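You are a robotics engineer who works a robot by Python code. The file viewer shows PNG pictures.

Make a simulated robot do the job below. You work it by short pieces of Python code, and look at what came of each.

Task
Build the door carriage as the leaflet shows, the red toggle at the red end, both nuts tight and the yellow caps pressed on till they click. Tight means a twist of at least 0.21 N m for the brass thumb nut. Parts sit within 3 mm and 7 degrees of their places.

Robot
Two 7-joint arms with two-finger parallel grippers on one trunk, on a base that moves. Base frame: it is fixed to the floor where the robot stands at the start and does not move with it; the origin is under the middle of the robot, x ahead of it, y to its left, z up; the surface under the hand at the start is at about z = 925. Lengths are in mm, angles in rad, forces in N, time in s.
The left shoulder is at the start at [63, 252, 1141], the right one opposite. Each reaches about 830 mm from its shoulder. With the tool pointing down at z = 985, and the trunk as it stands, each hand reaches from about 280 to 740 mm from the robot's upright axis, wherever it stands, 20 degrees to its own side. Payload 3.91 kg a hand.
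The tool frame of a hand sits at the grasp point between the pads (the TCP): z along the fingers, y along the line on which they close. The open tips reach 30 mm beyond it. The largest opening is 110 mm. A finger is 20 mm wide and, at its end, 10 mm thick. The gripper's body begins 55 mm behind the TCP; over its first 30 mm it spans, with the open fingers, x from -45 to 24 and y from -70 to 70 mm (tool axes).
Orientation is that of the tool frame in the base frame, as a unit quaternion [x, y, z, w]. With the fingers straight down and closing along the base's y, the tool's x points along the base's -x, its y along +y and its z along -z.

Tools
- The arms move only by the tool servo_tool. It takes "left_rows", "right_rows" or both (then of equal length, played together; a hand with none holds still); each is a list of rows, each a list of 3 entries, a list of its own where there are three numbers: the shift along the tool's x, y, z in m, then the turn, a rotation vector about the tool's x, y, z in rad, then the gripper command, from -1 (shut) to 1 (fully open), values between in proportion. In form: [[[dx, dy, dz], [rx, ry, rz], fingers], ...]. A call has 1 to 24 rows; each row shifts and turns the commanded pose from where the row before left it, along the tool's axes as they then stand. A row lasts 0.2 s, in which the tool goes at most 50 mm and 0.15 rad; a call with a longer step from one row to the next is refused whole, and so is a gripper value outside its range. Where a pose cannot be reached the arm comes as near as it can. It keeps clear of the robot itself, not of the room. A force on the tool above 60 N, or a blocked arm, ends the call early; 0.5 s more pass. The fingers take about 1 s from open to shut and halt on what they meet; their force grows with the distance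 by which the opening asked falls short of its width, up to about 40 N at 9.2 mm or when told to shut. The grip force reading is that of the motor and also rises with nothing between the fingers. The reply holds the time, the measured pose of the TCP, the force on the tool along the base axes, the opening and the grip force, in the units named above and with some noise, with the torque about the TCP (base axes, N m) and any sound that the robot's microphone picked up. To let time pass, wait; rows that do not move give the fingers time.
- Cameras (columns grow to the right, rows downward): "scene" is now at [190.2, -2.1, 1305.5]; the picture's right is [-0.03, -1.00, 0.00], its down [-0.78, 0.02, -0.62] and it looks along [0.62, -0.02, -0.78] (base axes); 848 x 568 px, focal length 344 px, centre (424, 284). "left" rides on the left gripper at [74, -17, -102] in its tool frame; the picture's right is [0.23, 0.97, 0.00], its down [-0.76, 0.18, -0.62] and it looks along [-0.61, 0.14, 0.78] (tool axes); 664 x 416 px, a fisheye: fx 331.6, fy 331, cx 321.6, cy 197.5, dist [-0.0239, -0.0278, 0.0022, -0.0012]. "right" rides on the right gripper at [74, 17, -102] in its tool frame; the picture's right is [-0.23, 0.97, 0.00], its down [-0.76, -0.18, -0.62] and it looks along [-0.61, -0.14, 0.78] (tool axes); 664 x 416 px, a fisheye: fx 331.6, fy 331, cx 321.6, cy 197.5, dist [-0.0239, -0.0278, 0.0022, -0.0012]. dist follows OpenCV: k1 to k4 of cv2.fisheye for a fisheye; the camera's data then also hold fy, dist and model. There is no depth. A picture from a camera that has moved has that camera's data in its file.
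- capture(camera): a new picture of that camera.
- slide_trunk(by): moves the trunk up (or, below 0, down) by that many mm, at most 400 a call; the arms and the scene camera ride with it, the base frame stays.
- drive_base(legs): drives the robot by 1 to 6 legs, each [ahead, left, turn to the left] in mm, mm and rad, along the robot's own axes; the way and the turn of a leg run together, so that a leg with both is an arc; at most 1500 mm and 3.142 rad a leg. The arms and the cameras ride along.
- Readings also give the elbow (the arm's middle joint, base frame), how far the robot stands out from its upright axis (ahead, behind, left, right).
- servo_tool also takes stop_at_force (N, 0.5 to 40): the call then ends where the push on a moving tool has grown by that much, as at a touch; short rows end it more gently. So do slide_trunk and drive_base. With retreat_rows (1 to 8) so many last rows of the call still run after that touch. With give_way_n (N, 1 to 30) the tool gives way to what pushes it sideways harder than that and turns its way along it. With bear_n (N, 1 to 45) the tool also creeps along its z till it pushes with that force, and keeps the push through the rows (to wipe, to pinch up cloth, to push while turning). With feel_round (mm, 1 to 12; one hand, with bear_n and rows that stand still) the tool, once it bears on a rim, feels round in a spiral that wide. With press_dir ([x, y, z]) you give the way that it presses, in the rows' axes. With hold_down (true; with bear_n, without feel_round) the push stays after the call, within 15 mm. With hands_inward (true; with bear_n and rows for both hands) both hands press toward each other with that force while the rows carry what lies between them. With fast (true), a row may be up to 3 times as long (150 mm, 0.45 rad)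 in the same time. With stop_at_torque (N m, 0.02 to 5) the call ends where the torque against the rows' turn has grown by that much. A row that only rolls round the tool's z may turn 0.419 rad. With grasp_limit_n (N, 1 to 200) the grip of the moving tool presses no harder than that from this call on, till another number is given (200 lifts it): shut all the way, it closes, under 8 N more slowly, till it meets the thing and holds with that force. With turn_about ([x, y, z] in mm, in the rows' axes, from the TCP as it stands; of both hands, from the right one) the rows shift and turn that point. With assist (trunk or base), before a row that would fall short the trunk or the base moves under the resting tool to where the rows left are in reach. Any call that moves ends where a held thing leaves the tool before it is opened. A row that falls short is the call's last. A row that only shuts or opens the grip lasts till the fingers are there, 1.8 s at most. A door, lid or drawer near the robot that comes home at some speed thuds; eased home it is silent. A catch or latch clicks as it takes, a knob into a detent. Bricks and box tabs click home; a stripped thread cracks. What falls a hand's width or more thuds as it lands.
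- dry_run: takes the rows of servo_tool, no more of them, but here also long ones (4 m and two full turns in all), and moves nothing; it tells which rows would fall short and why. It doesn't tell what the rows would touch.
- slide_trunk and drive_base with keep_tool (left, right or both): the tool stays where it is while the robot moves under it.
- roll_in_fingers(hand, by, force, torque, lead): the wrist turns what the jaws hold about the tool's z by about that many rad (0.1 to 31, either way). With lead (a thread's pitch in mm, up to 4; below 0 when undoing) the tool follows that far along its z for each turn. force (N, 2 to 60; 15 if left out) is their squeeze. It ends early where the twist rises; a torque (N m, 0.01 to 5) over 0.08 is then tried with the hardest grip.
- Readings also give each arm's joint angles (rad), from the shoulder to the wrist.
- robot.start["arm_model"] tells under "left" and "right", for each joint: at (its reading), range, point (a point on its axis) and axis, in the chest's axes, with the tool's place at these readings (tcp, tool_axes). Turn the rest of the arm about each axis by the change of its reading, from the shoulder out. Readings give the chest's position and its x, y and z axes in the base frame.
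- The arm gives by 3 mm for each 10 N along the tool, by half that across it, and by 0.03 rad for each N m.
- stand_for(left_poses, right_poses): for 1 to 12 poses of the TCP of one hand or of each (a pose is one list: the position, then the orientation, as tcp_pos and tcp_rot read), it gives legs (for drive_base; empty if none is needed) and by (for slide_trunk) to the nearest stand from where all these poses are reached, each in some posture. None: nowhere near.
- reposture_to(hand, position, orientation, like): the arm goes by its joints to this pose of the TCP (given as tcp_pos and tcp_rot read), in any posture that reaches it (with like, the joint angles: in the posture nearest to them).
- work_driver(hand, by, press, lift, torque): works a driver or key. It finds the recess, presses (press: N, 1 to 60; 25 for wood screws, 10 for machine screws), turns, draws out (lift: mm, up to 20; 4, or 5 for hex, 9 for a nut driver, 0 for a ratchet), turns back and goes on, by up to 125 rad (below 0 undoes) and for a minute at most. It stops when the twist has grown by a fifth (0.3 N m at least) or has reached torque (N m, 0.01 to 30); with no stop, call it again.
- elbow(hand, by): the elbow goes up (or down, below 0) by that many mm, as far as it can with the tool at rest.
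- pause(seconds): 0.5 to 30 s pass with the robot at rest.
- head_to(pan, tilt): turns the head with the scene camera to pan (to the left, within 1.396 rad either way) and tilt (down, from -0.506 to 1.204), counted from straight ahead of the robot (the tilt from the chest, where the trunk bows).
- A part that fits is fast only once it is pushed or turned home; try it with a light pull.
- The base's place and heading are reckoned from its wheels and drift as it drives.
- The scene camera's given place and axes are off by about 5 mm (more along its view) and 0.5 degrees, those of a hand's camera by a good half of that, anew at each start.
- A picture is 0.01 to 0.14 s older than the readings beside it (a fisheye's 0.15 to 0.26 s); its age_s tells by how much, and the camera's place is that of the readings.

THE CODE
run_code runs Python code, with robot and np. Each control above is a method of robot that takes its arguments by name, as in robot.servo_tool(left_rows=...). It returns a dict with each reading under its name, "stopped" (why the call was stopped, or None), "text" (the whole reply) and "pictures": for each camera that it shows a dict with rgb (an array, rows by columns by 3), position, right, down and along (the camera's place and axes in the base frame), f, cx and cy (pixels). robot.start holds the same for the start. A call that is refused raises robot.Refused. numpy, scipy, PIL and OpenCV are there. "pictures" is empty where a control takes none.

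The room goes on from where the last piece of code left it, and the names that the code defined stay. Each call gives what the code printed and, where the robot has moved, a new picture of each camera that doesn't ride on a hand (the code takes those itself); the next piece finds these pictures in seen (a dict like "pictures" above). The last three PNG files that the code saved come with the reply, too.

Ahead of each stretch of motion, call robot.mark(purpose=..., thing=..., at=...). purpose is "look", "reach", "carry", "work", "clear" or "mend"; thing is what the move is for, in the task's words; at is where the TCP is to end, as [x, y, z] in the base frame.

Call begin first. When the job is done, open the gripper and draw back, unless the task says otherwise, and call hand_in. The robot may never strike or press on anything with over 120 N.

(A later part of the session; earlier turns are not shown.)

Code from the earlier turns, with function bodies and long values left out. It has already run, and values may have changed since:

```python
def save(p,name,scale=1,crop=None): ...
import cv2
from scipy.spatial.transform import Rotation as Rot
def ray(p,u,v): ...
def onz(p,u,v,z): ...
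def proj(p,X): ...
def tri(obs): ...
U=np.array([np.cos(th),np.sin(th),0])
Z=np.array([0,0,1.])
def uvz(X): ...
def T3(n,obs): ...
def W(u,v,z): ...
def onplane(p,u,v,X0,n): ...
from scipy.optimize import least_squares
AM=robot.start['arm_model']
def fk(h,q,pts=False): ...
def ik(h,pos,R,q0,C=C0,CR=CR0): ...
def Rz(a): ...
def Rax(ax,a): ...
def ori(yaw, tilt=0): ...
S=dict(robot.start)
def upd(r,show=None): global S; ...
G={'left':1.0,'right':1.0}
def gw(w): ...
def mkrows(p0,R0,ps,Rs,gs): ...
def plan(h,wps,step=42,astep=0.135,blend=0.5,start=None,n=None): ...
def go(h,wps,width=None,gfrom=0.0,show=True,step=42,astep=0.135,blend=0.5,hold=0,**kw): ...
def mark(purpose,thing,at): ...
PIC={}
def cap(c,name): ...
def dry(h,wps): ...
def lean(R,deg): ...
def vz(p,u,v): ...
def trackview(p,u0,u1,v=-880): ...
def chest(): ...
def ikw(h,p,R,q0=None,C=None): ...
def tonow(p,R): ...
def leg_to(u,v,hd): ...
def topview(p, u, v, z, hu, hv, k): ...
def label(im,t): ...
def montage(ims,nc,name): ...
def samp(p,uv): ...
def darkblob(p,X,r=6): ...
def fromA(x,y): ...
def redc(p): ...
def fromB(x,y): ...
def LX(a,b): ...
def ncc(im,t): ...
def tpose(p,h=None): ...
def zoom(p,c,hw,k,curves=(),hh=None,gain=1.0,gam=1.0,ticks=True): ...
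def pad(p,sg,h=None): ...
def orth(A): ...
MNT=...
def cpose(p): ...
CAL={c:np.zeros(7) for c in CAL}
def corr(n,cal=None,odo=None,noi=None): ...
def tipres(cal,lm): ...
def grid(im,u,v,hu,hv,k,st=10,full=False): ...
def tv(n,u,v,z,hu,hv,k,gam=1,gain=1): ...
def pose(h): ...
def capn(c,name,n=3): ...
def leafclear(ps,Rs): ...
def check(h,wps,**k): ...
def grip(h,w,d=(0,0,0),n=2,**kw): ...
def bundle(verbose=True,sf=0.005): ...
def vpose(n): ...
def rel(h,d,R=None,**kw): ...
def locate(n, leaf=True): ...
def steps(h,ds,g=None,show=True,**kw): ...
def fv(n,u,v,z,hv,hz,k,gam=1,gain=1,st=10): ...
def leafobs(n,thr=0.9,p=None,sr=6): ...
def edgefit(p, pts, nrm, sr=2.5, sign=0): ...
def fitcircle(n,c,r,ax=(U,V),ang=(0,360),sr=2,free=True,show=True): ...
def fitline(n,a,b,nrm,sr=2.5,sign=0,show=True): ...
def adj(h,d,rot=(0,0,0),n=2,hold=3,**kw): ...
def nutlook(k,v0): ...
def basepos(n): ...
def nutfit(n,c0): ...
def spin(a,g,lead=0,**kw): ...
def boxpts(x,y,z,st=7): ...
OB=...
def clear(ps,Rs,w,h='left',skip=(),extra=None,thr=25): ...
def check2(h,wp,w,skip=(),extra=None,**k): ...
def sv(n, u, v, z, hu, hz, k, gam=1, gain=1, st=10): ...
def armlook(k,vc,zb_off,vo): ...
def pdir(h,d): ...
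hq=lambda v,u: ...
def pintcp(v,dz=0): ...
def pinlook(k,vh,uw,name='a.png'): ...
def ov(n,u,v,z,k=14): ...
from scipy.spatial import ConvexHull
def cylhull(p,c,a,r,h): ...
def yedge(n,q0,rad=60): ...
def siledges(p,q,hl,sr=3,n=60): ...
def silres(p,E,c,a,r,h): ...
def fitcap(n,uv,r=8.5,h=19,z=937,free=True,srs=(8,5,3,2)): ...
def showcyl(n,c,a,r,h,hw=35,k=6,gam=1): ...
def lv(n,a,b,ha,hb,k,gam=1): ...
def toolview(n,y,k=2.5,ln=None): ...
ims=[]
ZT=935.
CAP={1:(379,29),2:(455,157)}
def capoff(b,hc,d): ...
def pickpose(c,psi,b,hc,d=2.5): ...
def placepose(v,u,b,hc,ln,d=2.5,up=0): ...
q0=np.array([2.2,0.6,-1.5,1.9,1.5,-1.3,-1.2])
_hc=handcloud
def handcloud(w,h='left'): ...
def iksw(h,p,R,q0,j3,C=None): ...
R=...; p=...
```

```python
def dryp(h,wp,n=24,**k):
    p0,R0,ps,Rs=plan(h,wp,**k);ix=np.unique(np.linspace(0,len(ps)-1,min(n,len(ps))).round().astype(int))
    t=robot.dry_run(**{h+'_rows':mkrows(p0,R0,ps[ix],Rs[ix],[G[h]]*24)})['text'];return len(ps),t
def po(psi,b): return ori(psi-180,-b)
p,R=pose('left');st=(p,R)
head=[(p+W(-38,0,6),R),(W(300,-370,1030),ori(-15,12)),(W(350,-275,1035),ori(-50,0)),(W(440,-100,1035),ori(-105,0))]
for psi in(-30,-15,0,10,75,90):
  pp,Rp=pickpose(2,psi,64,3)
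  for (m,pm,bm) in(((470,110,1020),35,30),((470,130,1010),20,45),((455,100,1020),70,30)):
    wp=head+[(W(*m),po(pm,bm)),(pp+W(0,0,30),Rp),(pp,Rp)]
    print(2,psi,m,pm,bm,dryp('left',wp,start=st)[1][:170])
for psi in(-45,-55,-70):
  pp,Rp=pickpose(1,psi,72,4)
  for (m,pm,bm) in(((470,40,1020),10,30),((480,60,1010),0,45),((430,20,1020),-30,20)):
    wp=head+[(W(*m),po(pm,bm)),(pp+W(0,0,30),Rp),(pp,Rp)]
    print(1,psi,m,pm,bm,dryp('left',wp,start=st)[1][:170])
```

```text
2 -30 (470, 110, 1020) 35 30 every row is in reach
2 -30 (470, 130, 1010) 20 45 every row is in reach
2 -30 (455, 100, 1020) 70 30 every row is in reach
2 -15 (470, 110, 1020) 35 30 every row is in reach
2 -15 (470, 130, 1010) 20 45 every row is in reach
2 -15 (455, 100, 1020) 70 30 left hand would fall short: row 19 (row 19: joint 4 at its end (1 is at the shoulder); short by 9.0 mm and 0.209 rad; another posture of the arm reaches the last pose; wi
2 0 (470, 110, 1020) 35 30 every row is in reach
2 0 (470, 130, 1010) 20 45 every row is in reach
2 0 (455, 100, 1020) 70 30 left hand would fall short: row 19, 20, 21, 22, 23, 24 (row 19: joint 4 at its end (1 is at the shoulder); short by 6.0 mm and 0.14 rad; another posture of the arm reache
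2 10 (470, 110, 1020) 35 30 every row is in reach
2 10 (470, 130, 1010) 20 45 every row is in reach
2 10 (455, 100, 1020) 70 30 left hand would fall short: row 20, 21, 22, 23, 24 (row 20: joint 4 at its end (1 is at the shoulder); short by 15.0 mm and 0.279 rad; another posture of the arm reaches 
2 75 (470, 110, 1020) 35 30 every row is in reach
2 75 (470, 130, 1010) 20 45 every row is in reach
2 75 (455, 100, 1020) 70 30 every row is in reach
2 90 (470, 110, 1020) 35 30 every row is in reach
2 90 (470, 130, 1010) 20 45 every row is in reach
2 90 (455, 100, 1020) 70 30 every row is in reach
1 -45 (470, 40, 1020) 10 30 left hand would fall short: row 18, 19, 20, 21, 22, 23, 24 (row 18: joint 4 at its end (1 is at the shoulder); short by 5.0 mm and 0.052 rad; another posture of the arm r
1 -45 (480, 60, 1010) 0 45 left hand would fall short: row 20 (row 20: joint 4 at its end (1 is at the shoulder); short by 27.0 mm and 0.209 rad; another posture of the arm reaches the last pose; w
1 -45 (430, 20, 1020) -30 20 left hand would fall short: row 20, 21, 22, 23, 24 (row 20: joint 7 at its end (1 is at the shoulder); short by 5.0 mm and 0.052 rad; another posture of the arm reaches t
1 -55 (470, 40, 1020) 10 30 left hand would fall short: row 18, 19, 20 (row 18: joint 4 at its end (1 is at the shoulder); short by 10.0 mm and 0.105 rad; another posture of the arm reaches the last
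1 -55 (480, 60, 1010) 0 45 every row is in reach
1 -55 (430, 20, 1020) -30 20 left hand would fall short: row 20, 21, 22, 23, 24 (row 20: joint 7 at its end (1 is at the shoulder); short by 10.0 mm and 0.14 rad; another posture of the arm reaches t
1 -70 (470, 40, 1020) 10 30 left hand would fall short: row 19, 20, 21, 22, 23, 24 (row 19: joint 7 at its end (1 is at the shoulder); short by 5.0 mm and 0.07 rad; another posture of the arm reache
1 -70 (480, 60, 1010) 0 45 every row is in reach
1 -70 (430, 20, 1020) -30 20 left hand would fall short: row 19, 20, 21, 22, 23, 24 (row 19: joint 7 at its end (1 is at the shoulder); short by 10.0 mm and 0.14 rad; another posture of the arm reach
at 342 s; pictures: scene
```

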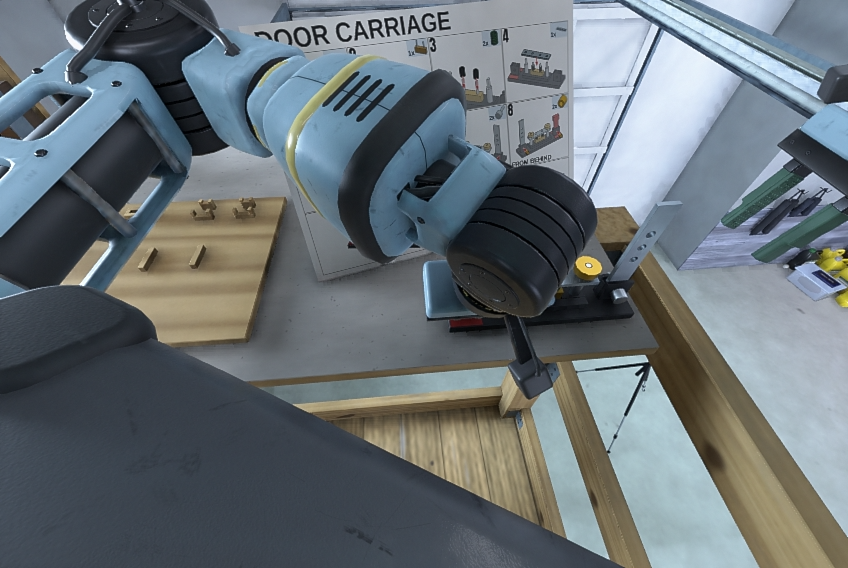

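```python
for psi in(20,40,55,65,75,85):
    p_,R_=pickpose(2,psi,63,3);q=np.array([1.8,1.8,-1.9,2.3,0.3,-1.8,-0.8])
    for j3 in(-1.9,-1.5,-1.1):
        q,er,m,e=iksw('left',p_,R_,q,j3);print(psi,q.round(2),'er %.1f margin %.2f'%(er,m),e)
pp,Rp=pickpose(2,70,63,3)
pl,Rl=placepose(-608.5,401,63,3,12,up=2)
wp=[(p+W(-38,0,6),R),(W(300,-370,1030),ori(-12,12)),(W(350,-275,1035),ori(-35,0)),(W(445,-100,1035),ori(-70,0)),(W(460,60,1010),po(85,32)),(pp+W(0,0,22)-10*Rp[:,2],Rp),(pp,Rp)]
check2('left',wp,36,skip=('pinL',))
wp2=[(pp+W(0,0,30),Rp),(W(460,50,1020),po(70,25)),(W(430,-100,1040),po(60,0)),(W(400,-280,1070),lean(po(35,-5),8)),(W(425,-450,1070),lean(po(10,-15),12)),(pl+W(0,0,40),Rl),(pl,Rl)]
print(dryp('left',wp+wp2))
p0,R0,ps,Rs=plan('left',wp2,start=(pp,Rp));clear(ps,Rs,16,skip=('cap2',),thr=35);print(uvz(pl),ikw('left',pl,Rl,q0))
```

```text
20 [ 1.7   2.4  -1.9   2.52 -0.11 -0.89 -1.27] er 0.0 margin -0.01 [  53.  233. 1205.]
20 [ 0.75  2.31 -1.5   2.52 -0.43 -1.09 -0.45] er 0.0 margin -0.01 [ 205.  174. 1336.]
20 [-0.66  2.69 -1.1   2.52 -0.4  -1.64  0.69] er 0.0 margin -0.13 [ 440.  -66. 1255.]
40 [ 1.82  2.18 -1.9   2.57  0.1  -1.46 -1.22] er 0.0 margin -0.05 [ 119.  246. 1167.]
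40 [ 1.17  2.14 -1.5   2.57  0.12 -1.42 -0.83] er 0.0 margin -0.05 [ 184.  221. 1259.]
40 [ 0.47  2.25 -1.1   2.57  0.12 -1.36 -0.38] er 0.0 margin -0.05 [ 269.  149. 1331.]
55 [ 1.91  2.   -1.9   2.51  0.26 -1.81 -1.09] er 0.0 margin -0.00 [ 180.  243. 1145.]
55 [ 1.37  1.97 -1.5   2.51  0.36 -1.74 -0.87] er 0.0 margin -0.00 [ 211.  230. 1205.]
55 [ 0.82  2.03 -1.1   2.51  0.44 -1.65 -0.64] er 0.0 margin -0.00 [ 248.  200. 1262.]
65 [ 1.95  1.88 -1.9   2.45  0.4  -1.99 -0.98] er 0.0 margin 0.02 [ 217.  235. 1138.]
65 [ 1.46  1.86 -1.5   2.45  0.49 -1.93 -0.83] er 0.0 margin 0.07 [ 235.  227. 1179.]
65 [ 0.97  1.91 -1.1   2.45  0.59 -1.84 -0.68] er 0.0 margin 0.07 [ 256.  210. 1222.]
75 [ 1.99  1.79 -1.9   2.36  0.54 -2.12 -0.86] er 0.0 margin -0.12 [ 247.  225. 1133.]
75 [ 1.53  1.77 -1.5   2.36  0.62 -2.07 -0.76] er 0.0 margin -0.06 [ 258.  220. 1162.]
75 [ 1.07  1.8  -1.1   2.36  0.7  -2.   -0.66] er 0.0 margin 0.01 [ 270.  211. 1191.]
85 [ 2.02  1.71 -1.9   2.25  0.69 -2.22 -0.73] er 0.0 margin -0.21 [ 272.  214. 1132.]
85 [ 1.59  1.7  -1.5   2.25  0.75 -2.17 -0.67] er 0.0 margin -0.17 [ 277.  211. 1149.]
85 [ 1.15  1.72 -1.1   2.25  0.81 -2.13 -0.62] er 0.0 margin -0.12 [ 284.  207. 1168.]
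  clearances {'finger-clevL': (1.1, 0.0), 'finger-toggle': (2.8, 0.0), 'finger-tray': (3.0, 23.0), 'finger-stack': (4.6, 0.0), 'finger-cap2': (7.6, 22.5), 'finger-base': (9.3, 0.0), 'box-tray': (11.8, 23.0), 'finger-table': (12.0, 23.0), 'box-cap1': (16.3, 23.0), 'finger-peg1': (20.8, 23.0), 'box-table': (20.8, 23.0), 'box-toggle': (21.2, 0.0), 'body-peg2': (22.8, 23.0), 'box-peg2': (24.4, 23.0), 'body-toggle': (24.5, 0.0)}
  23 rows every row is in reach
(46, 'every row is in reach')
  clearances {'finger-pinR': (7.4, 24.0), 'finger-base': (8.0, 24.0), 'finger-table': (12.0, 24.0), 'finger-stack': (14.1, 21.3), 'finger-tray': (18.0, 0.0), 'cam-leaflet': (18.7, 24.0), 'finger-clevR': (20.1, 24.0), 'finger-toggle': (21.2, 16.7), 'finger-arm': (26.1, 24.0), 'box-tray': (27.9, 0.0), 'box-cap1': (30.5, 0.0), 'box-arm': (30.6, 21.8), 'box-peg2': (33.3, 0.0)}
[ 425.827 -604.223  972.52 ] (array([ 1.944, -0.026, -1.362,  0.8  ,  1.836, -1.578, -1.854]), np.float64(0.0), array([ 399., -280., 1119.]), array([ 506., -568., 1141.]))
at 342 s; pictures: scene
```

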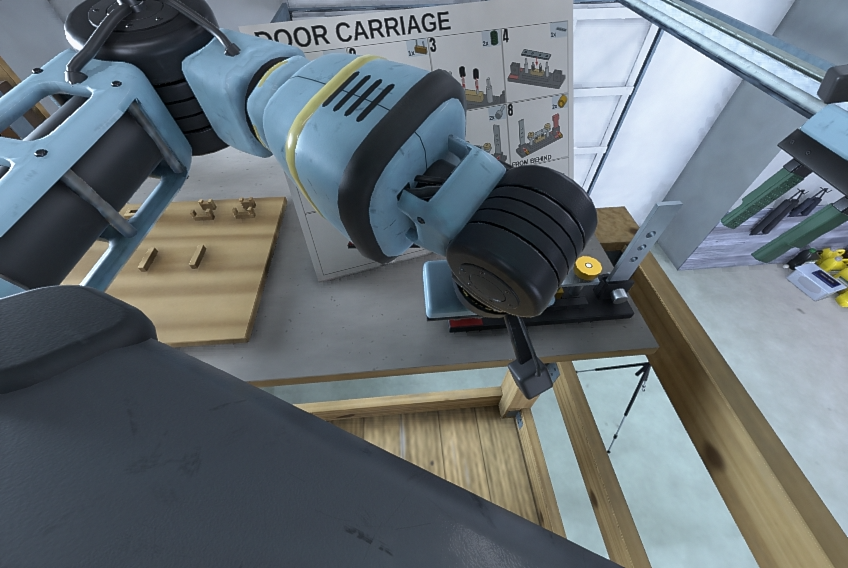

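```python
p,R=pose('left')
mark('clear','second pin',p+W(-38,0,6))
grip('left',32,n=1)
go('left',[(p+W(-38,0,6),None)])
pp,Rp=pickpose(2,72,63,3)
pre=pp+W(0,0,20)-4*Rp[:,2]
wp=[(W(300,-370,1030),ori(-12,12)),(W(350,-275,1035),ori(-35,0)),(W(445,-100,1035),ori(-70,0)),(W(460,60,1012),po(85,32)),(pre,Rp)]
ok,_=check2('left',wp,32)
if ok:
    mark('reach','yellow cap',pre)
    go('left',wp,hold=3)
    print(S['left_joint angles'],uvz(S['left_elbow']),S['chest position'])
    capn('left','l78');capn('scene','s78')
    x=fitcap('l78',CAP[2],8,16,z=935)
    montage([PIC['l78']['rgb'],showcyl('l78',W(x[0],x[1],935),Z,x[2],x[3],50,5)],2,'c.png')
```

```text
left uvz [ 346.109 -413.534  978.2  ] F [ 0.094 -0.035  0.4  ] M [-0.026 -0.012 -0.01 ] w 31.4 g 0.0
  t 342.4 stopped None ["left joints allow a turn about the tool's z of: [5.236, -0.698]", 'stops so far: 1']
left uvz [ 303.931 -410.907  984.8  ] F [-1.029  0.388  0.   ] M [-0.012  0.026  0.01 ] w 31.4 g 0.0
  t 343.4 stopped None ["left joints allow a turn about the tool's z of: [5.411, -0.524]", 'stops so far: 1']
  rows 3 err [-2.494  2.883  1.007] [-0.124 -0.077  0.058]
  clearances {'finger-cap2': (11.2, 22.0), 'finger-tray': (24.8, 22.0)}
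  22 rows every row is in reach
left uvz [449.777 132.979 983.7  ] F [0.036 0.948 0.9  ] M [-0.011 -0.028  0.   ] w 31.4 g 0.0
  t 349.8 stopped None ["left joints allow a turn about the tool's z of: [2.793, -3.665]", 'stops so far: 1']
left uvz [449.906 133.038 983.8  ] F [0.644 0.292 0.7  ] M [-0.036 -0.04  -0.01 ] w 31.4 g 0.0
  t 350.0 stopped None ["left joints allow a turn about the tool's z of: [2.793, -3.665]", 'stops so far: 1']
  rows 25 err [ 0.5   -2.969  1.108] [-0.118 -0.175 -0.144]
[0.569, 2.011, -0.686, 2.41, 0.846, -1.812, -0.527] [ 280.7    181.127 1269.1  ] [95.0, -283.8, 1152.9]
l78 [454.62 157.77   7.66  16.93] res 0.19
at 350 s; pictures: scene, c.png
```

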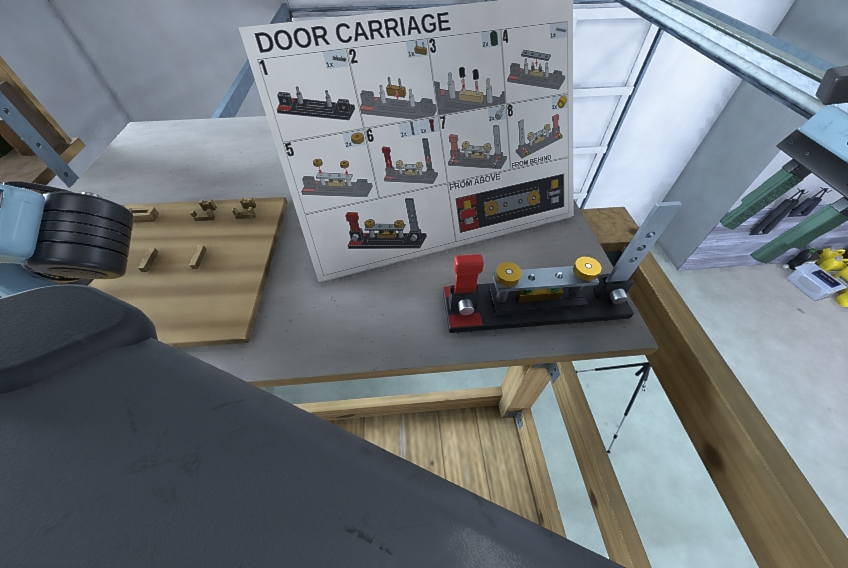

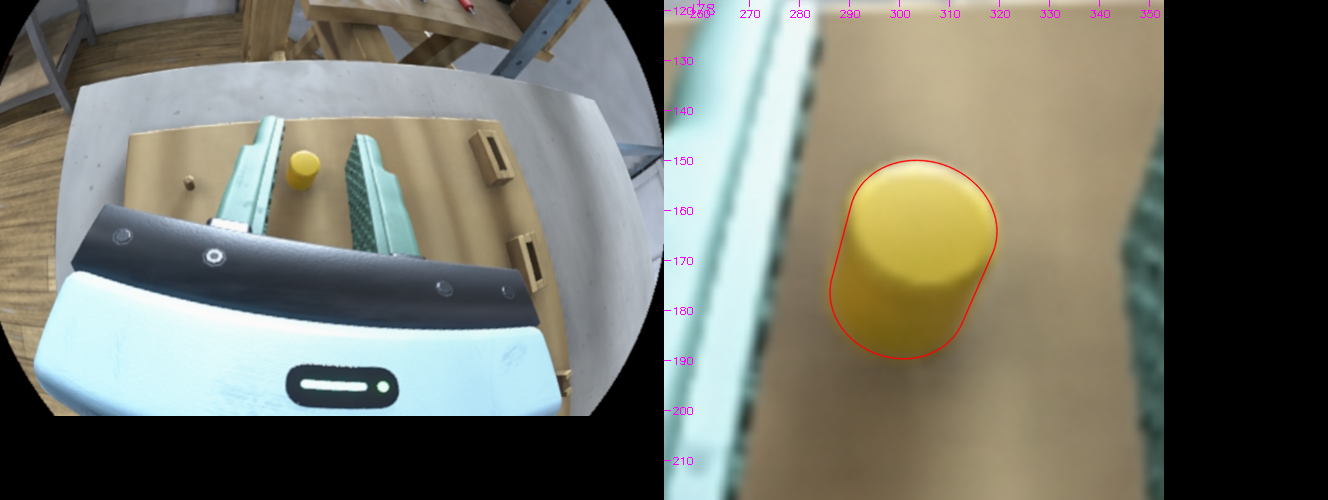

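```python
x=fitcap('l78',CAP[2],7.8,16,z=935,free=False);CAP[2]=tuple(x[:2])
t,R=cpose(PIC['l78']);tgt=W(*CAP[2],ZT)-R@capoff(63,3.2,3)[0];d=uvz(tgt-t);print(d)
mark('reach','yellow cap',tgt)
steps('left',[tuple(d*[.6,.6,.35]),tuple(d*[.4,.4,.35]),tuple(d*[0,0,.2]),tuple(d*[0,0,.1]),(0,0,0),(0,0,0),(0,0,0)],g=gw(27),stop_at_force=2.5)
capn('left','l79');x=fitcap('l79',CAP[2],7.8,16,z=935)
t,R=cpose(PIC['l79']);print(R.T@(W(x[0],x[1],ZT)-t),capoff(63,3.2,3)[0],'up in tool',R.T@Z,S['left_joint angles'])
montage([PIC['l79']['rgb'],showcyl('l79',W(x[0],x[1],935),Z,x[2],x[3],50,5)],2,'c.png')
```

```text
l78 [454.77 158.07   7.81  16.  ] res 0.23
[  0.404   7.968 -22.705]
left uvz [451.017 141.381 961.7  ] F [-0.936  0.352  1.   ] M [-0.032  0.001  0.02 ] w 26.2 g 0.0
  t 351.9 stopped None ["left joints allow a turn about the tool's z of: [2.967, -3.665]", 'stops so far: 1']
  at [449.13  140.332 960.309] moved [  0.816   8.417 -23.145]
l79 [454.23 157.03   7.39  17.48] res 0.12
[-14.59   -0.398  27.062] [-14.213   0.     28.78 ] up in tool [ 0.89   0.002 -0.455] [0.532, 1.974, -0.726, 2.379, 0.785, -1.787, -0.499]
at 352 s; pictures: scene, c.png
```

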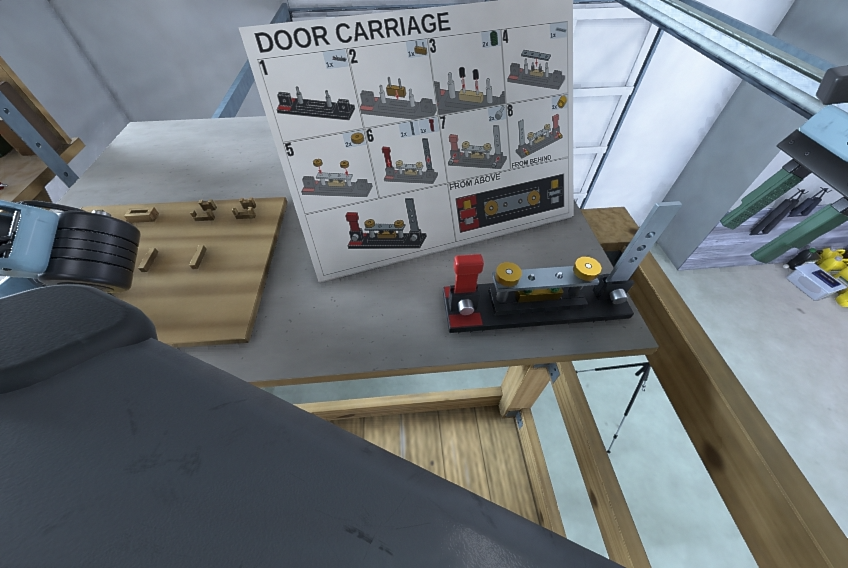

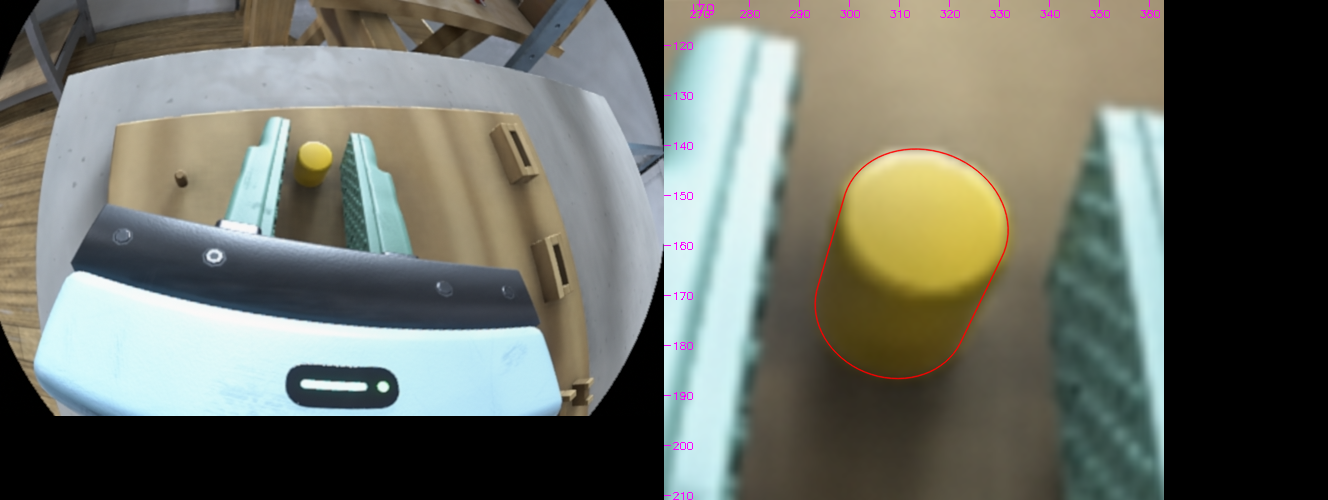

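```python
grip('left',0,d=(-0.9,-2.8,0.3),n=1,grasp_limit_n=200)
upd(robot.pause(seconds=0.5),['left'])
capn('left','l80')
t,R=cpose(PIC['l80']);print(uvz(t))
c,r_=fitcircle('l80',(454.2,157,951.5),7.4,sr=2.5)
print(R.T@(c-t))
montage([PIC['l80']['rgb'],showcyl('l80',W(*uvz(c)[:2],935),Z,7.5,16.5,50,5)],2,'c.png')
```

```text
left uvz [449.176 138.762 962.2  ] F [-0.351 -0.081  0.1  ] M [ 0.022  0.002 -0.04 ] w 15.2 g 39.9
  t 352.6 stopped None ["left joints allow a turn about the tool's z of: [2.967, -3.665]", 'stops so far: 1']
left uvz [449.141 138.668 962.2  ] F [0.176 0.468 0.4  ] M [-0.04   0.036  0.01 ] w 15.2 g 39.7
  t 353.1 stopped None ['stops so far: 1']
[448.116 138.713 960.804]
l80 circle [454.19 158.12 951.5 ] r 7.30 res 0.09
[ 0.804 -0.248 22.344]
at 353 s; pictures: scene, c.png
```

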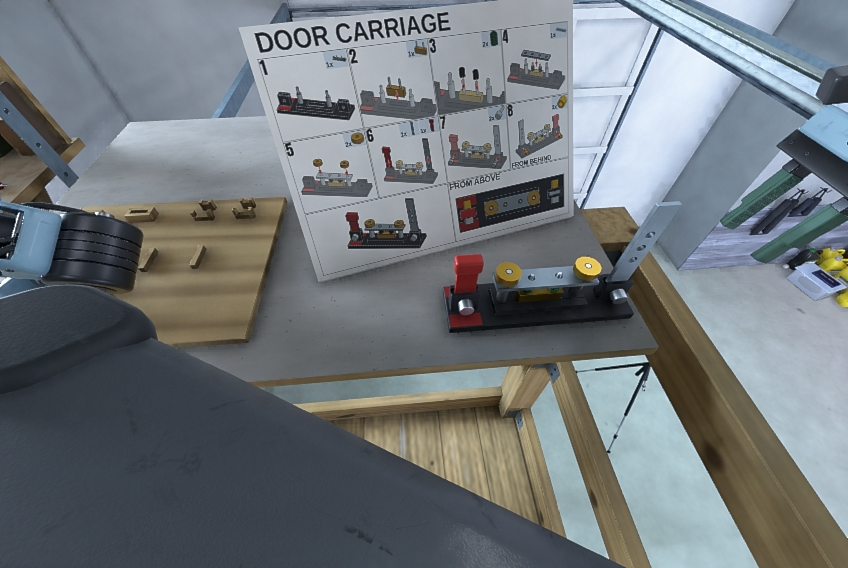

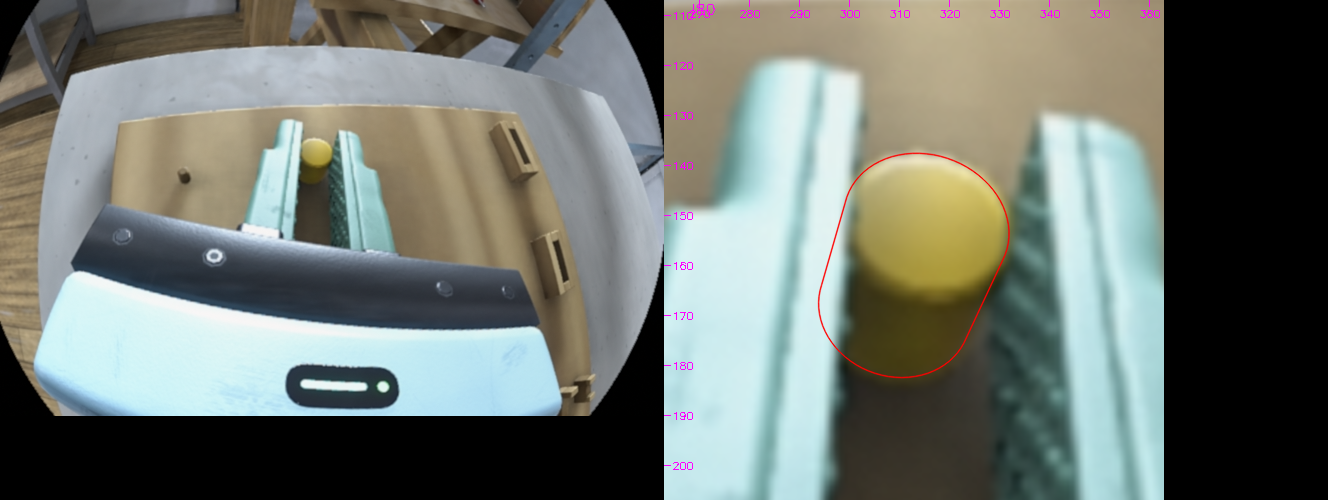

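```python
from scipy.spatial import cKDTree
CT=R.T@(c-t);CU=R.T@Z;CM=CT-16.3*CU   # cap top, axis, mouth in the tool
def placeR(b,ln,up=0): return lean(ori(-180,90-b-up),ln)
def backpose(v,u,psi,t_):
    R=po(psi,t_);return W(u,v,952.4)-R@[6,10,27],R
def both(wl,wr,lag=0,**k):
    A=plan('left',wl,**k);B=plan('right',wr,**k);return A,B
Rl=placeR(63,10,1.5);pl=W(404,-608.5,960)-Rl@CM;plh=W(384.2,-608.5,952.4)-placeR(63,10)@CM
for psi,t_ in((80,50),(70,50),(70,57),(60,50),(60,57)):
    pr,Rr=backpose(-608.4,354.3,psi,t_);q,er,e,w=ikw('right',pr,Rr);print(psi,t_,uvz(pr).round(),q.round(2),er,e,w);clear([pr],[Rr],0,'right',thr=32)
    CL=np.vstack(list(handcloud(16,'left').values()))@placeR(63,10).T+plh;HR=handcloud(0,'right')
    print('   hand to hand',{k:round(cKDTree(CL).query(v@Rr.T+pr)[0].min()) for k,v in HR.items()})
for n in('s4','s5','s6'): print(n,uvz(PIC[n]['position']),uvz(PIC[n]['along']))
montage([PIC['s4']['rgb'],PIC['s6']['rgb'],PIC['r4']['rgb'],PIC['r2']['rgb']],2,'c.png')
```

```text
80 50 [ 340. -631.  965.] [ 1.86  0.75 -1.49  1.55 -0.86  1.19 -1.29] 0.0 [  13. -834. 1103.] [ 315. -774. 1087.]
  clearances {'finger-pinR': (0.0, 0.0), 'finger-base': (2.2, 0.0), 'finger-clevR': (9.3, 0.0), 'finger-table': (12.2, 0.0), 'finger-arm': (15.5, 0.0), 'finger-stack': (29.9, 0.0)}
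   hand to hand {'finger': 33, 'body': 25, 'box': 79, 'cam': 61, 'wrist': 70}
70 50 [ 337. -628.  965.] [ 1.87  0.83 -1.53  1.69 -0.92  1.01 -1.11] 0.0 [ -11. -844. 1108.] [ 287. -765. 1087.]
  clearances {'finger-pinR': (0.0, 0.0), 'finger-base': (2.2, 0.0), 'finger-clevR': (10.0, 0.0), 'finger-table': (12.2, 0.0), 'finger-arm': (16.0, 0.0), 'finger-stack': (29.2, 0.0)}
   hand to hand {'finger': 32, 'body': 35, 'box': 87, 'cam': 68, 'wrist': 83}
70 57 [ 336. -629.  962.] [ 1.8   0.85 -1.48  1.66 -0.81  0.99 -1.24] 0.0 [ -19. -844. 1091.] [ 282. -779. 1066.]
  clearances {'finger-pinR': (0.0, 0.0), 'finger-base': (1.3, 0.0), 'finger-clevR': (10.1, 0.0), 'finger-table': (11.3, 0.0), 'finger-arm': (16.1, 0.0), 'finger-stack': (29.3, 0.0)}
   hand to hand {'finger': 32, 'body': 44, 'box': 87, 'cam': 71, 'wrist': 92}
60 50 [ 333. -625.  965.] [ 1.9   0.89 -1.57  1.82 -1.03  0.83 -0.9 ] 0.0 [ -30. -850. 1114.] [ 261. -751. 1087.]
  clearances {'finger-pinR': (0.0, 0.0), 'finger-base': (2.2, 0.0), 'finger-clevR': (9.3, 0.0), 'finger-table': (12.2, 0.0), 'finger-arm': (15.3, 0.0), 'finger-stack': (27.3, 0.0)}
   hand to hand {'finger': 31, 'body': 45, 'box': 93, 'cam': 74, 'wrist': 96}
60 57 [ 333. -626.  962.] [ 1.82  0.92 -1.53  1.8  -0.9   0.78 -1.05] 0.0 [ -41. -851. 1099.] [ 253. -764. 1066.]
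  clearances {'finger-pinR': (0.0, 0.0), 'finger-base': (1.3, 0.0), 'finger-clevR': (9.4, 0.0), 'finger-table': (11.3, 0.0), 'finger-arm': (15.4, 0.0), 'finger-stack': (27.5, 0.0)}
   hand to hand {'finger': 31, 'body': 55, 'box': 93, 'cam': 81, 'wrist': 105}
s4 [  56.702 -327.68  1363.8  ] [-0.14  -0.959 -0.247]
s5 [  56.76  -327.809 1363.2  ] [-0.14  -0.959 -0.247]
s6 [  26.829 -426.063 1364.3  ] [-0.223 -0.943 -0.247]
at 353 s; pictures: c.png
```

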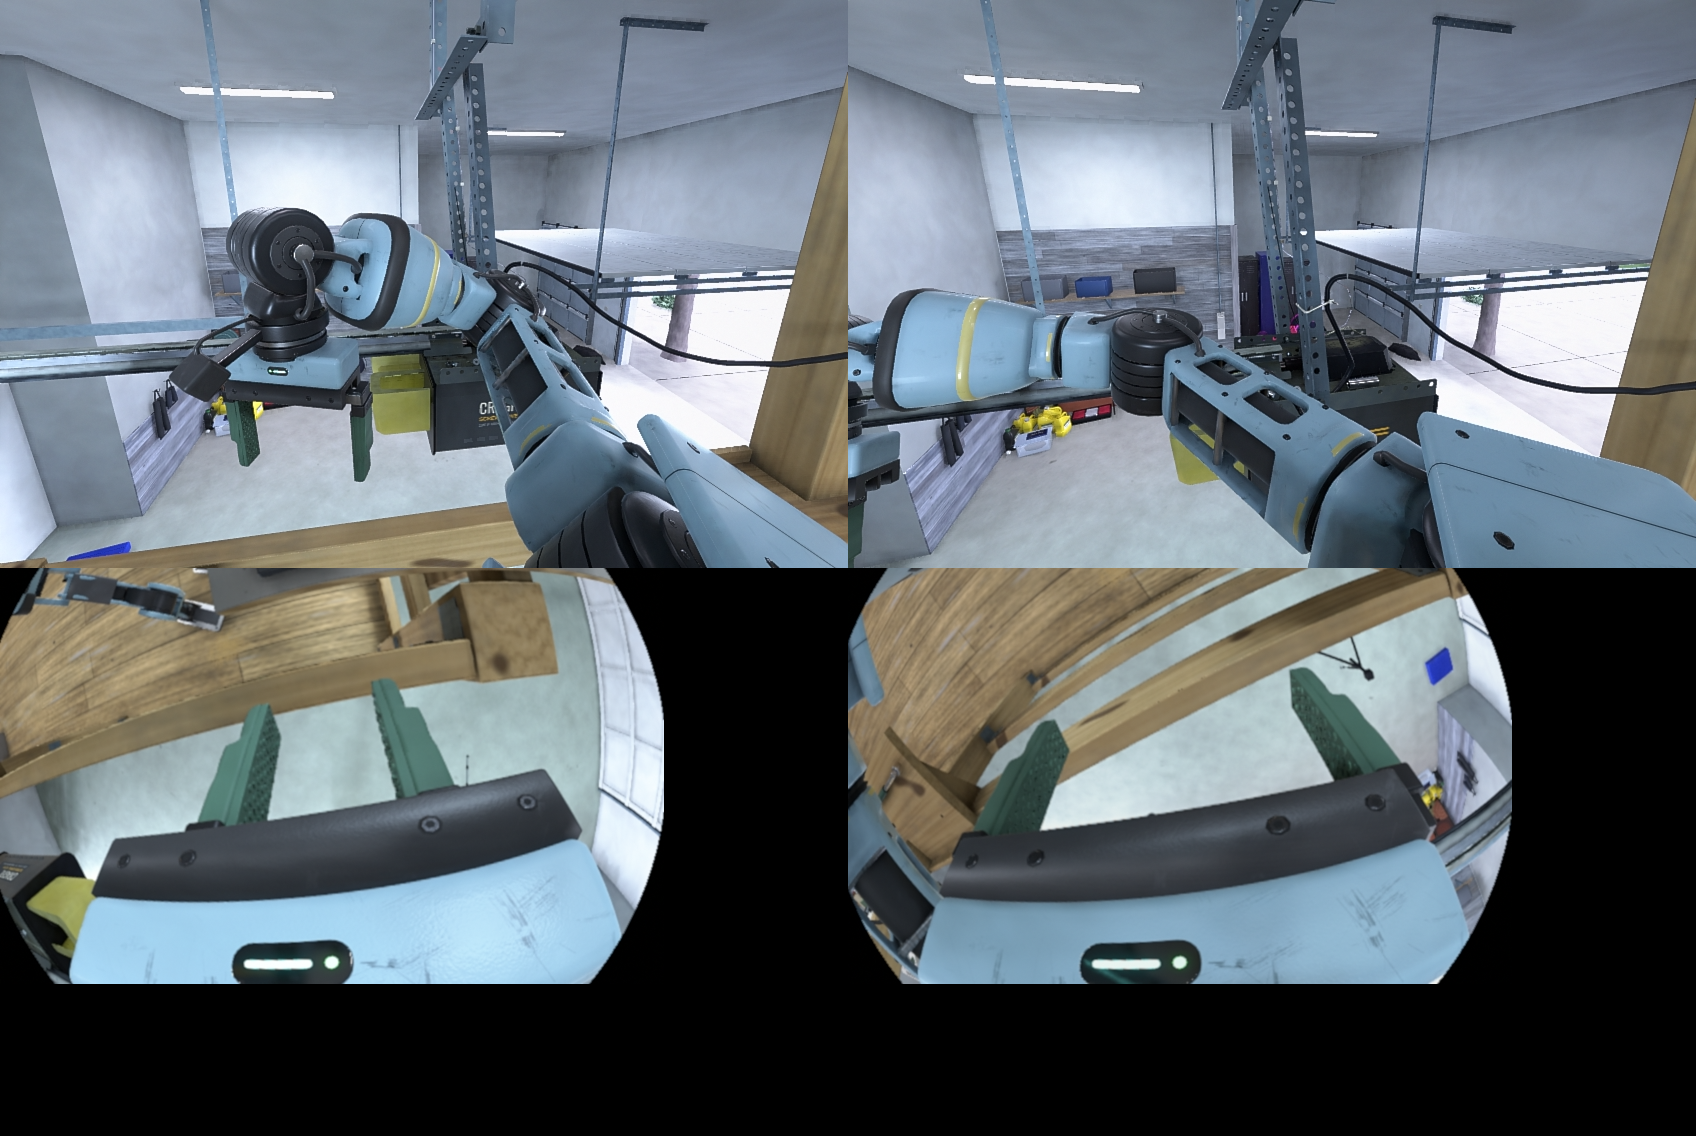

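```python
p,R=pose('left')
heldc=np.array([CM+s*CU*16.3+7.7*(np.cos(a)*np.cross(CU,[0,1,0])+np.sin(a)*np.array([0,1,0])) for s in(0,1) for a in np.arange(12)*np.pi/6])
OB.pop('cap2',None)
Rl=placeR(63,10,1.5);pl=W(408,-608.5,966)-Rl@CM
wp2=[(p+W(0,0,32),R),(W(460,55,1020),po(70,27)),(W(430,-100,1040),po(60,0)),(W(400,-280,1075),lean(po(35,-5),8)),(W(428,-450,1078),lean(po(10,-15),12)),(pl+W(4,15,38),lean(Rl,2)),(pl,Rl)]
ok,_=check2('left',wp2,16,extra=heldc)
if ok:
    mark('carry','yellow cap',pl)
    go('left',wp2,hold=3)
    print(S['left_joint angles'],uvz(S['left_elbow']),S['chest position'])
    capn('left','l81');capn('scene','s81')
    montage([PIC['l81']['rgb'],zoom(PIC['l81'],(315,160),70,5,gam=.7)],2,'c.png')
```

```text
clearances {'held-tray': (0.2, 0.0), 'finger-tray': (3.4, 0.0), 'held-table': (9.2, 0.0), 'held-pinR': (11.4, 24.0), 'box-tray': (11.6, 0.0), 'finger-table': (12.4, 0.0), 'finger-pinR': (14.6, 24.0), 'box-cap1': (16.3, 0.0), 'cam-leaflet': (20.1, 24.0), 'box-table': (20.6, 0.0), 'held-stack': (21.0, 21.8), 'held-base': (22.4, 24.0), 'body-peg2': (23.2, 0.0), 'finger-stack': (23.6, 22.3), 'held-clevR': (23.9, 24.0), 'finger-base': (24.1, 24.0)}
  24 rows every row is in reach
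left uvz [ 435.923 -606.973  991.1  ] F [0.48 0.14 0.  ] M [0.061 0.02  0.   ] w 15.2 g 39.5
  t 358.8 stopped None ["left joints allow a turn about the tool's z of: [1.047, -4.887]", 'stops so far: 1']
left uvz [ 436.193 -606.541  991.3  ] F [ 0.152 -0.164  0.5  ] M [ 0.009 -0.004 -0.01 ] w 15.2 g 39.9
  t 359.4 stopped None ["left joints allow a turn about the tool's z of: [1.047, -4.887]", 'stops so far: 1']
  rows 27 err [ 1.568 -1.109  4.78 ] [-0.362 -0.043 -0.036]
[1.925, -0.112, -1.145, 0.651, 1.639, -1.728, -1.899] [ 385.982 -301.926 1122.7  ] [96.8, -283.8, 1150.4]
at 359 s; pictures: scene, c.png
```

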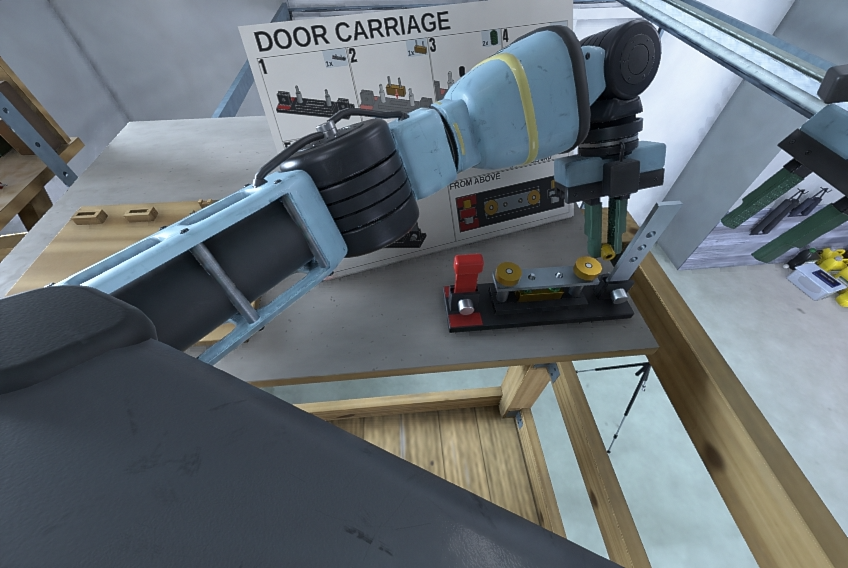

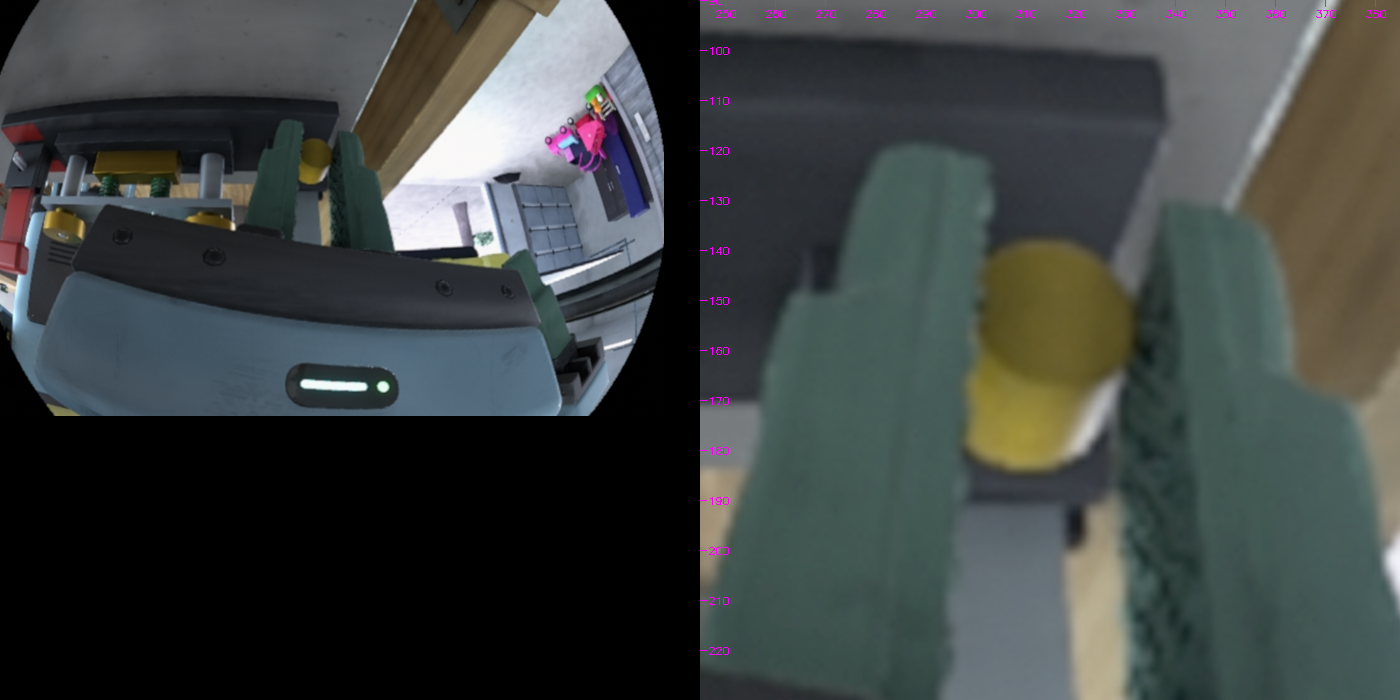

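```python
pr,Rr=backpose(-610,354.3-9,72,52);pr=pr+W(0,0,4)
mid=W(322,-672,1000);Rm=po(77,44)
mark('reach','pin head',pr)
r=upd(robot.elbow(hand='right',by=85),['right']);print(uvz(S['right_elbow']),S['right_joint angles'])
print(ikw('right',mid,Rm),ikw('right',pr,Rr))
ok,_=check2('right',[(mid,Rm),(pr,Rr),(pr+W(12,0,0),Rr)],0)
if ok and S['right_elbow'][2]>1230:
    go('right',[(mid,Rm)],width=0)
    print(uvz(S['right_elbow']),S['right_joint angles']);print(ikw('right',pr,Rr))
    e=ikw('right',pr,Rr)[2]
    if e[2]>1190 and e[0]>-5:
        go('right',[(pr+W(0,0,2),Rr)],hold=3);print(uvz(S['right_elbow']),S['right_joint angles'])
    capn('right','r82');capn('scene','s82');capn('left','l82')
    montage([PIC['r82']['rgb'],zoom(PIC['r82'],(390,130),100,4,gam=.7,hh=80)],2,'c.png')
```

```text
right uvz [ 376.204 -744.341 1049.3  ] F [-1.053  0.61   0.   ] M [-0.026 -0.012  0.03 ] w 45.0 g 0.2
  t 360.9 stopped None ['stops so far: 1']
[  74.469 -774.694 1263.5  ] [2.498, 0.456, -2.246, 1.11, -0.597, 1.419, -1.684]
(array([ 2.453,  0.743, -2.225,  1.599, -0.422,  1.032, -1.525]), np.float64(0.0), array([   0., -829., 1233.]), array([ 292., -801., 1137.])) (array([ 2.335,  0.761, -2.181,  1.694, -0.349,  0.827, -1.543]), np.float64(0.0), array([   3., -835., 1203.]), array([ 282., -773., 1085.]))
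  clearances {'finger-pinR': (0.0, 6.5), 'finger-base': (5.9, 7.0), 'finger-clevR': (7.2, 7.0), 'finger-arm': (13.2, 7.0), 'finger-table': (15.9, 7.0)}
  7 rows every row is in reach
right uvz [ 323.952 -671.677  999.6  ] F [ 0.106  0.281 -0.8  ] M [ 0.028 -0.011  0.   ] w 0.0 g 29.5
  t 362.5 stopped None ["right joints allow a turn about the tool's z of: [4.712, -1.745]", 'stops so far: 1']
  rows 5 err [-0.114 -0.133 -0.131] [ 0.017  0.209 -0.235]
[   0.918 -833.557 1218.7  ] [2.393, 0.766, -2.129, 1.593, -0.499, 1.056, -1.461]
(array([ 2.279,  0.788, -2.092,  1.696, -0.438,  0.848, -1.474]), np.float64(0.0), array([  -1., -840., 1189.]), array([ 282., -773., 1085.]))
at 362 s; pictures: scene, c.png
```

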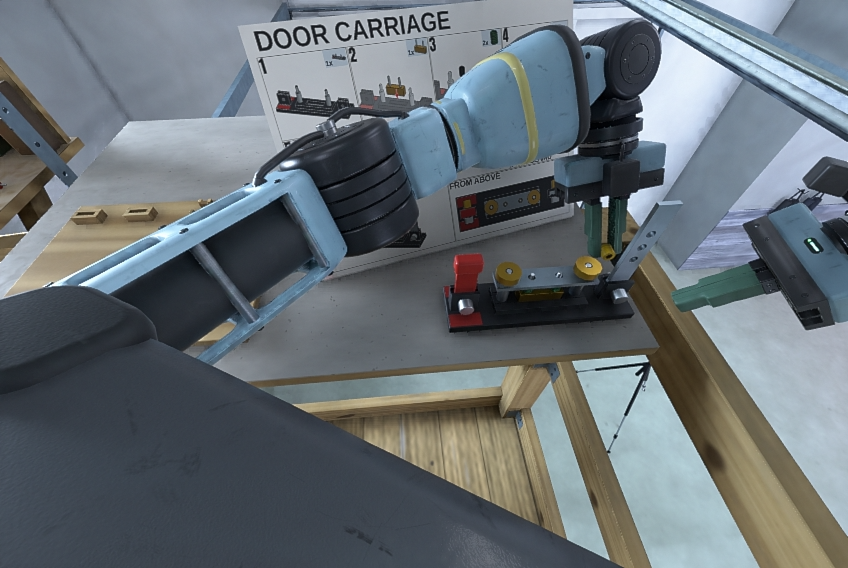

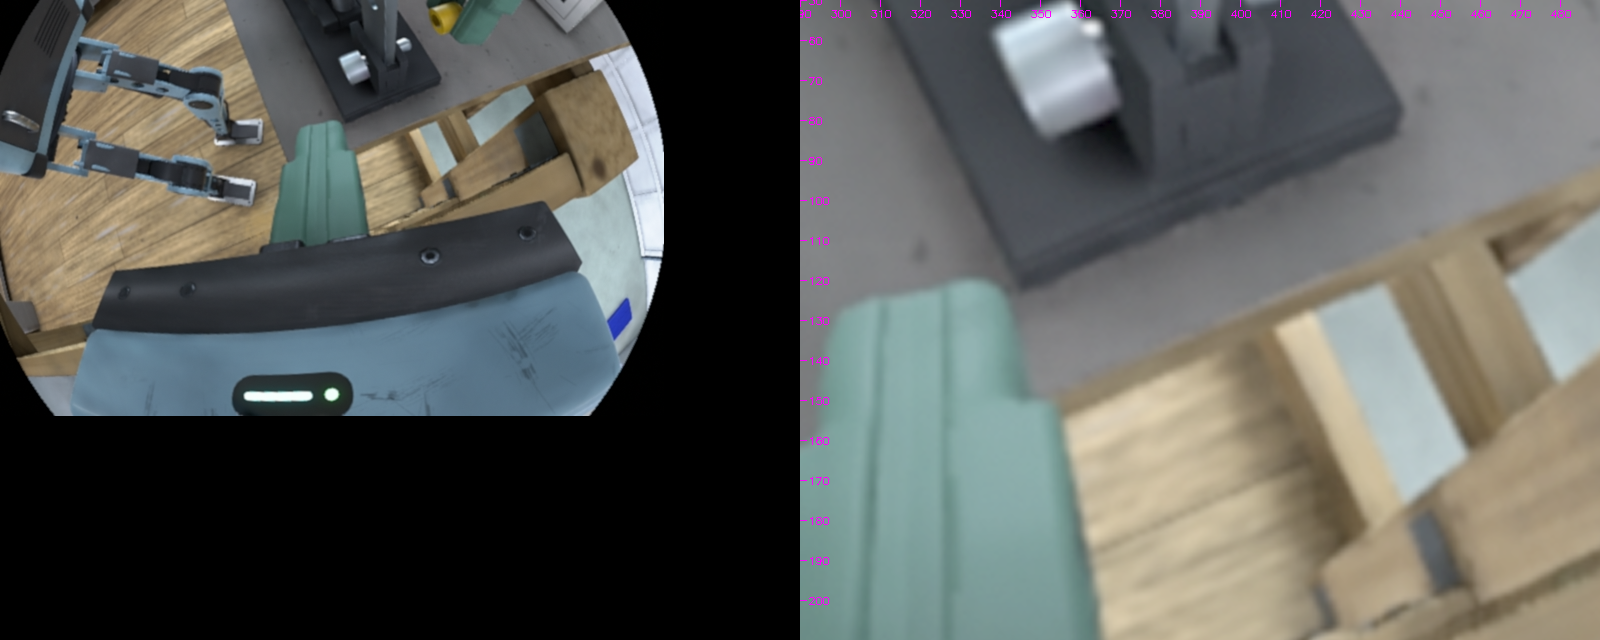

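```python
print(CAL)
t,R=cpose(PIC['l82']);print('cap mouth by left hand',uvz(t+R@CM),uvz(R@CU))
def cyl_ov(n,cyls,c,hw,k,gam=.7,hh=None):
    p=corr(n);cc=proj(p,[c])[0];hh=hh or hw;im=zoom(p,cc,hw,k,gam=gam,hh=hh);x0=int(round(cc[0]-hw));y0=int(round(cc[1]-hh))
    for (c_,a,r,h) in cyls:
        q,hl=cylhull(p,c_,a,r,h);cv2.polylines(im,[np.round((q[hl.vertices]-[x0,y0])*k*16).astype(np.int32)],True,(255,0,0),1,cv2.LINE_AA,4)
    return label(im,'   '+n)
cy=[(W(366.3,-608.4,952.4),-U,8.8,12),(W(384,-608.4,952.4),U,4,12.3),(t+R@CM,R@CU,7.7,16.3)]
montage([cyl_ov('r82',cy,W(392,-608,958),70,10,hh=45),cyl_ov('r82',[],W(392,-608,958),70,10,hh=45)],1,'c.png')
montage([cyl_ov('s82',cy,W(392,-608,958),40,9),fv('l82',384,-608,955,35,30,10,.6,1.2)],2,'d.png')
```

```text
{'scene': array([ 4.399,  5.445,  0.299, -0.   , -0.001,  0.006, -0.002]), 'left': array([ 1.304,  1.726, -2.058, -0.001,  0.008, -0.001, -0.002]), 'right': array([-0.272,  2.083,  2.219,  0.001, -0.003, -0.   , -0.   ])}
cap mouth by left hand [ 409.771 -609.843  970.397] [1.    0.003 0.02 ]
at 362 s; pictures: c.png, d.png
```

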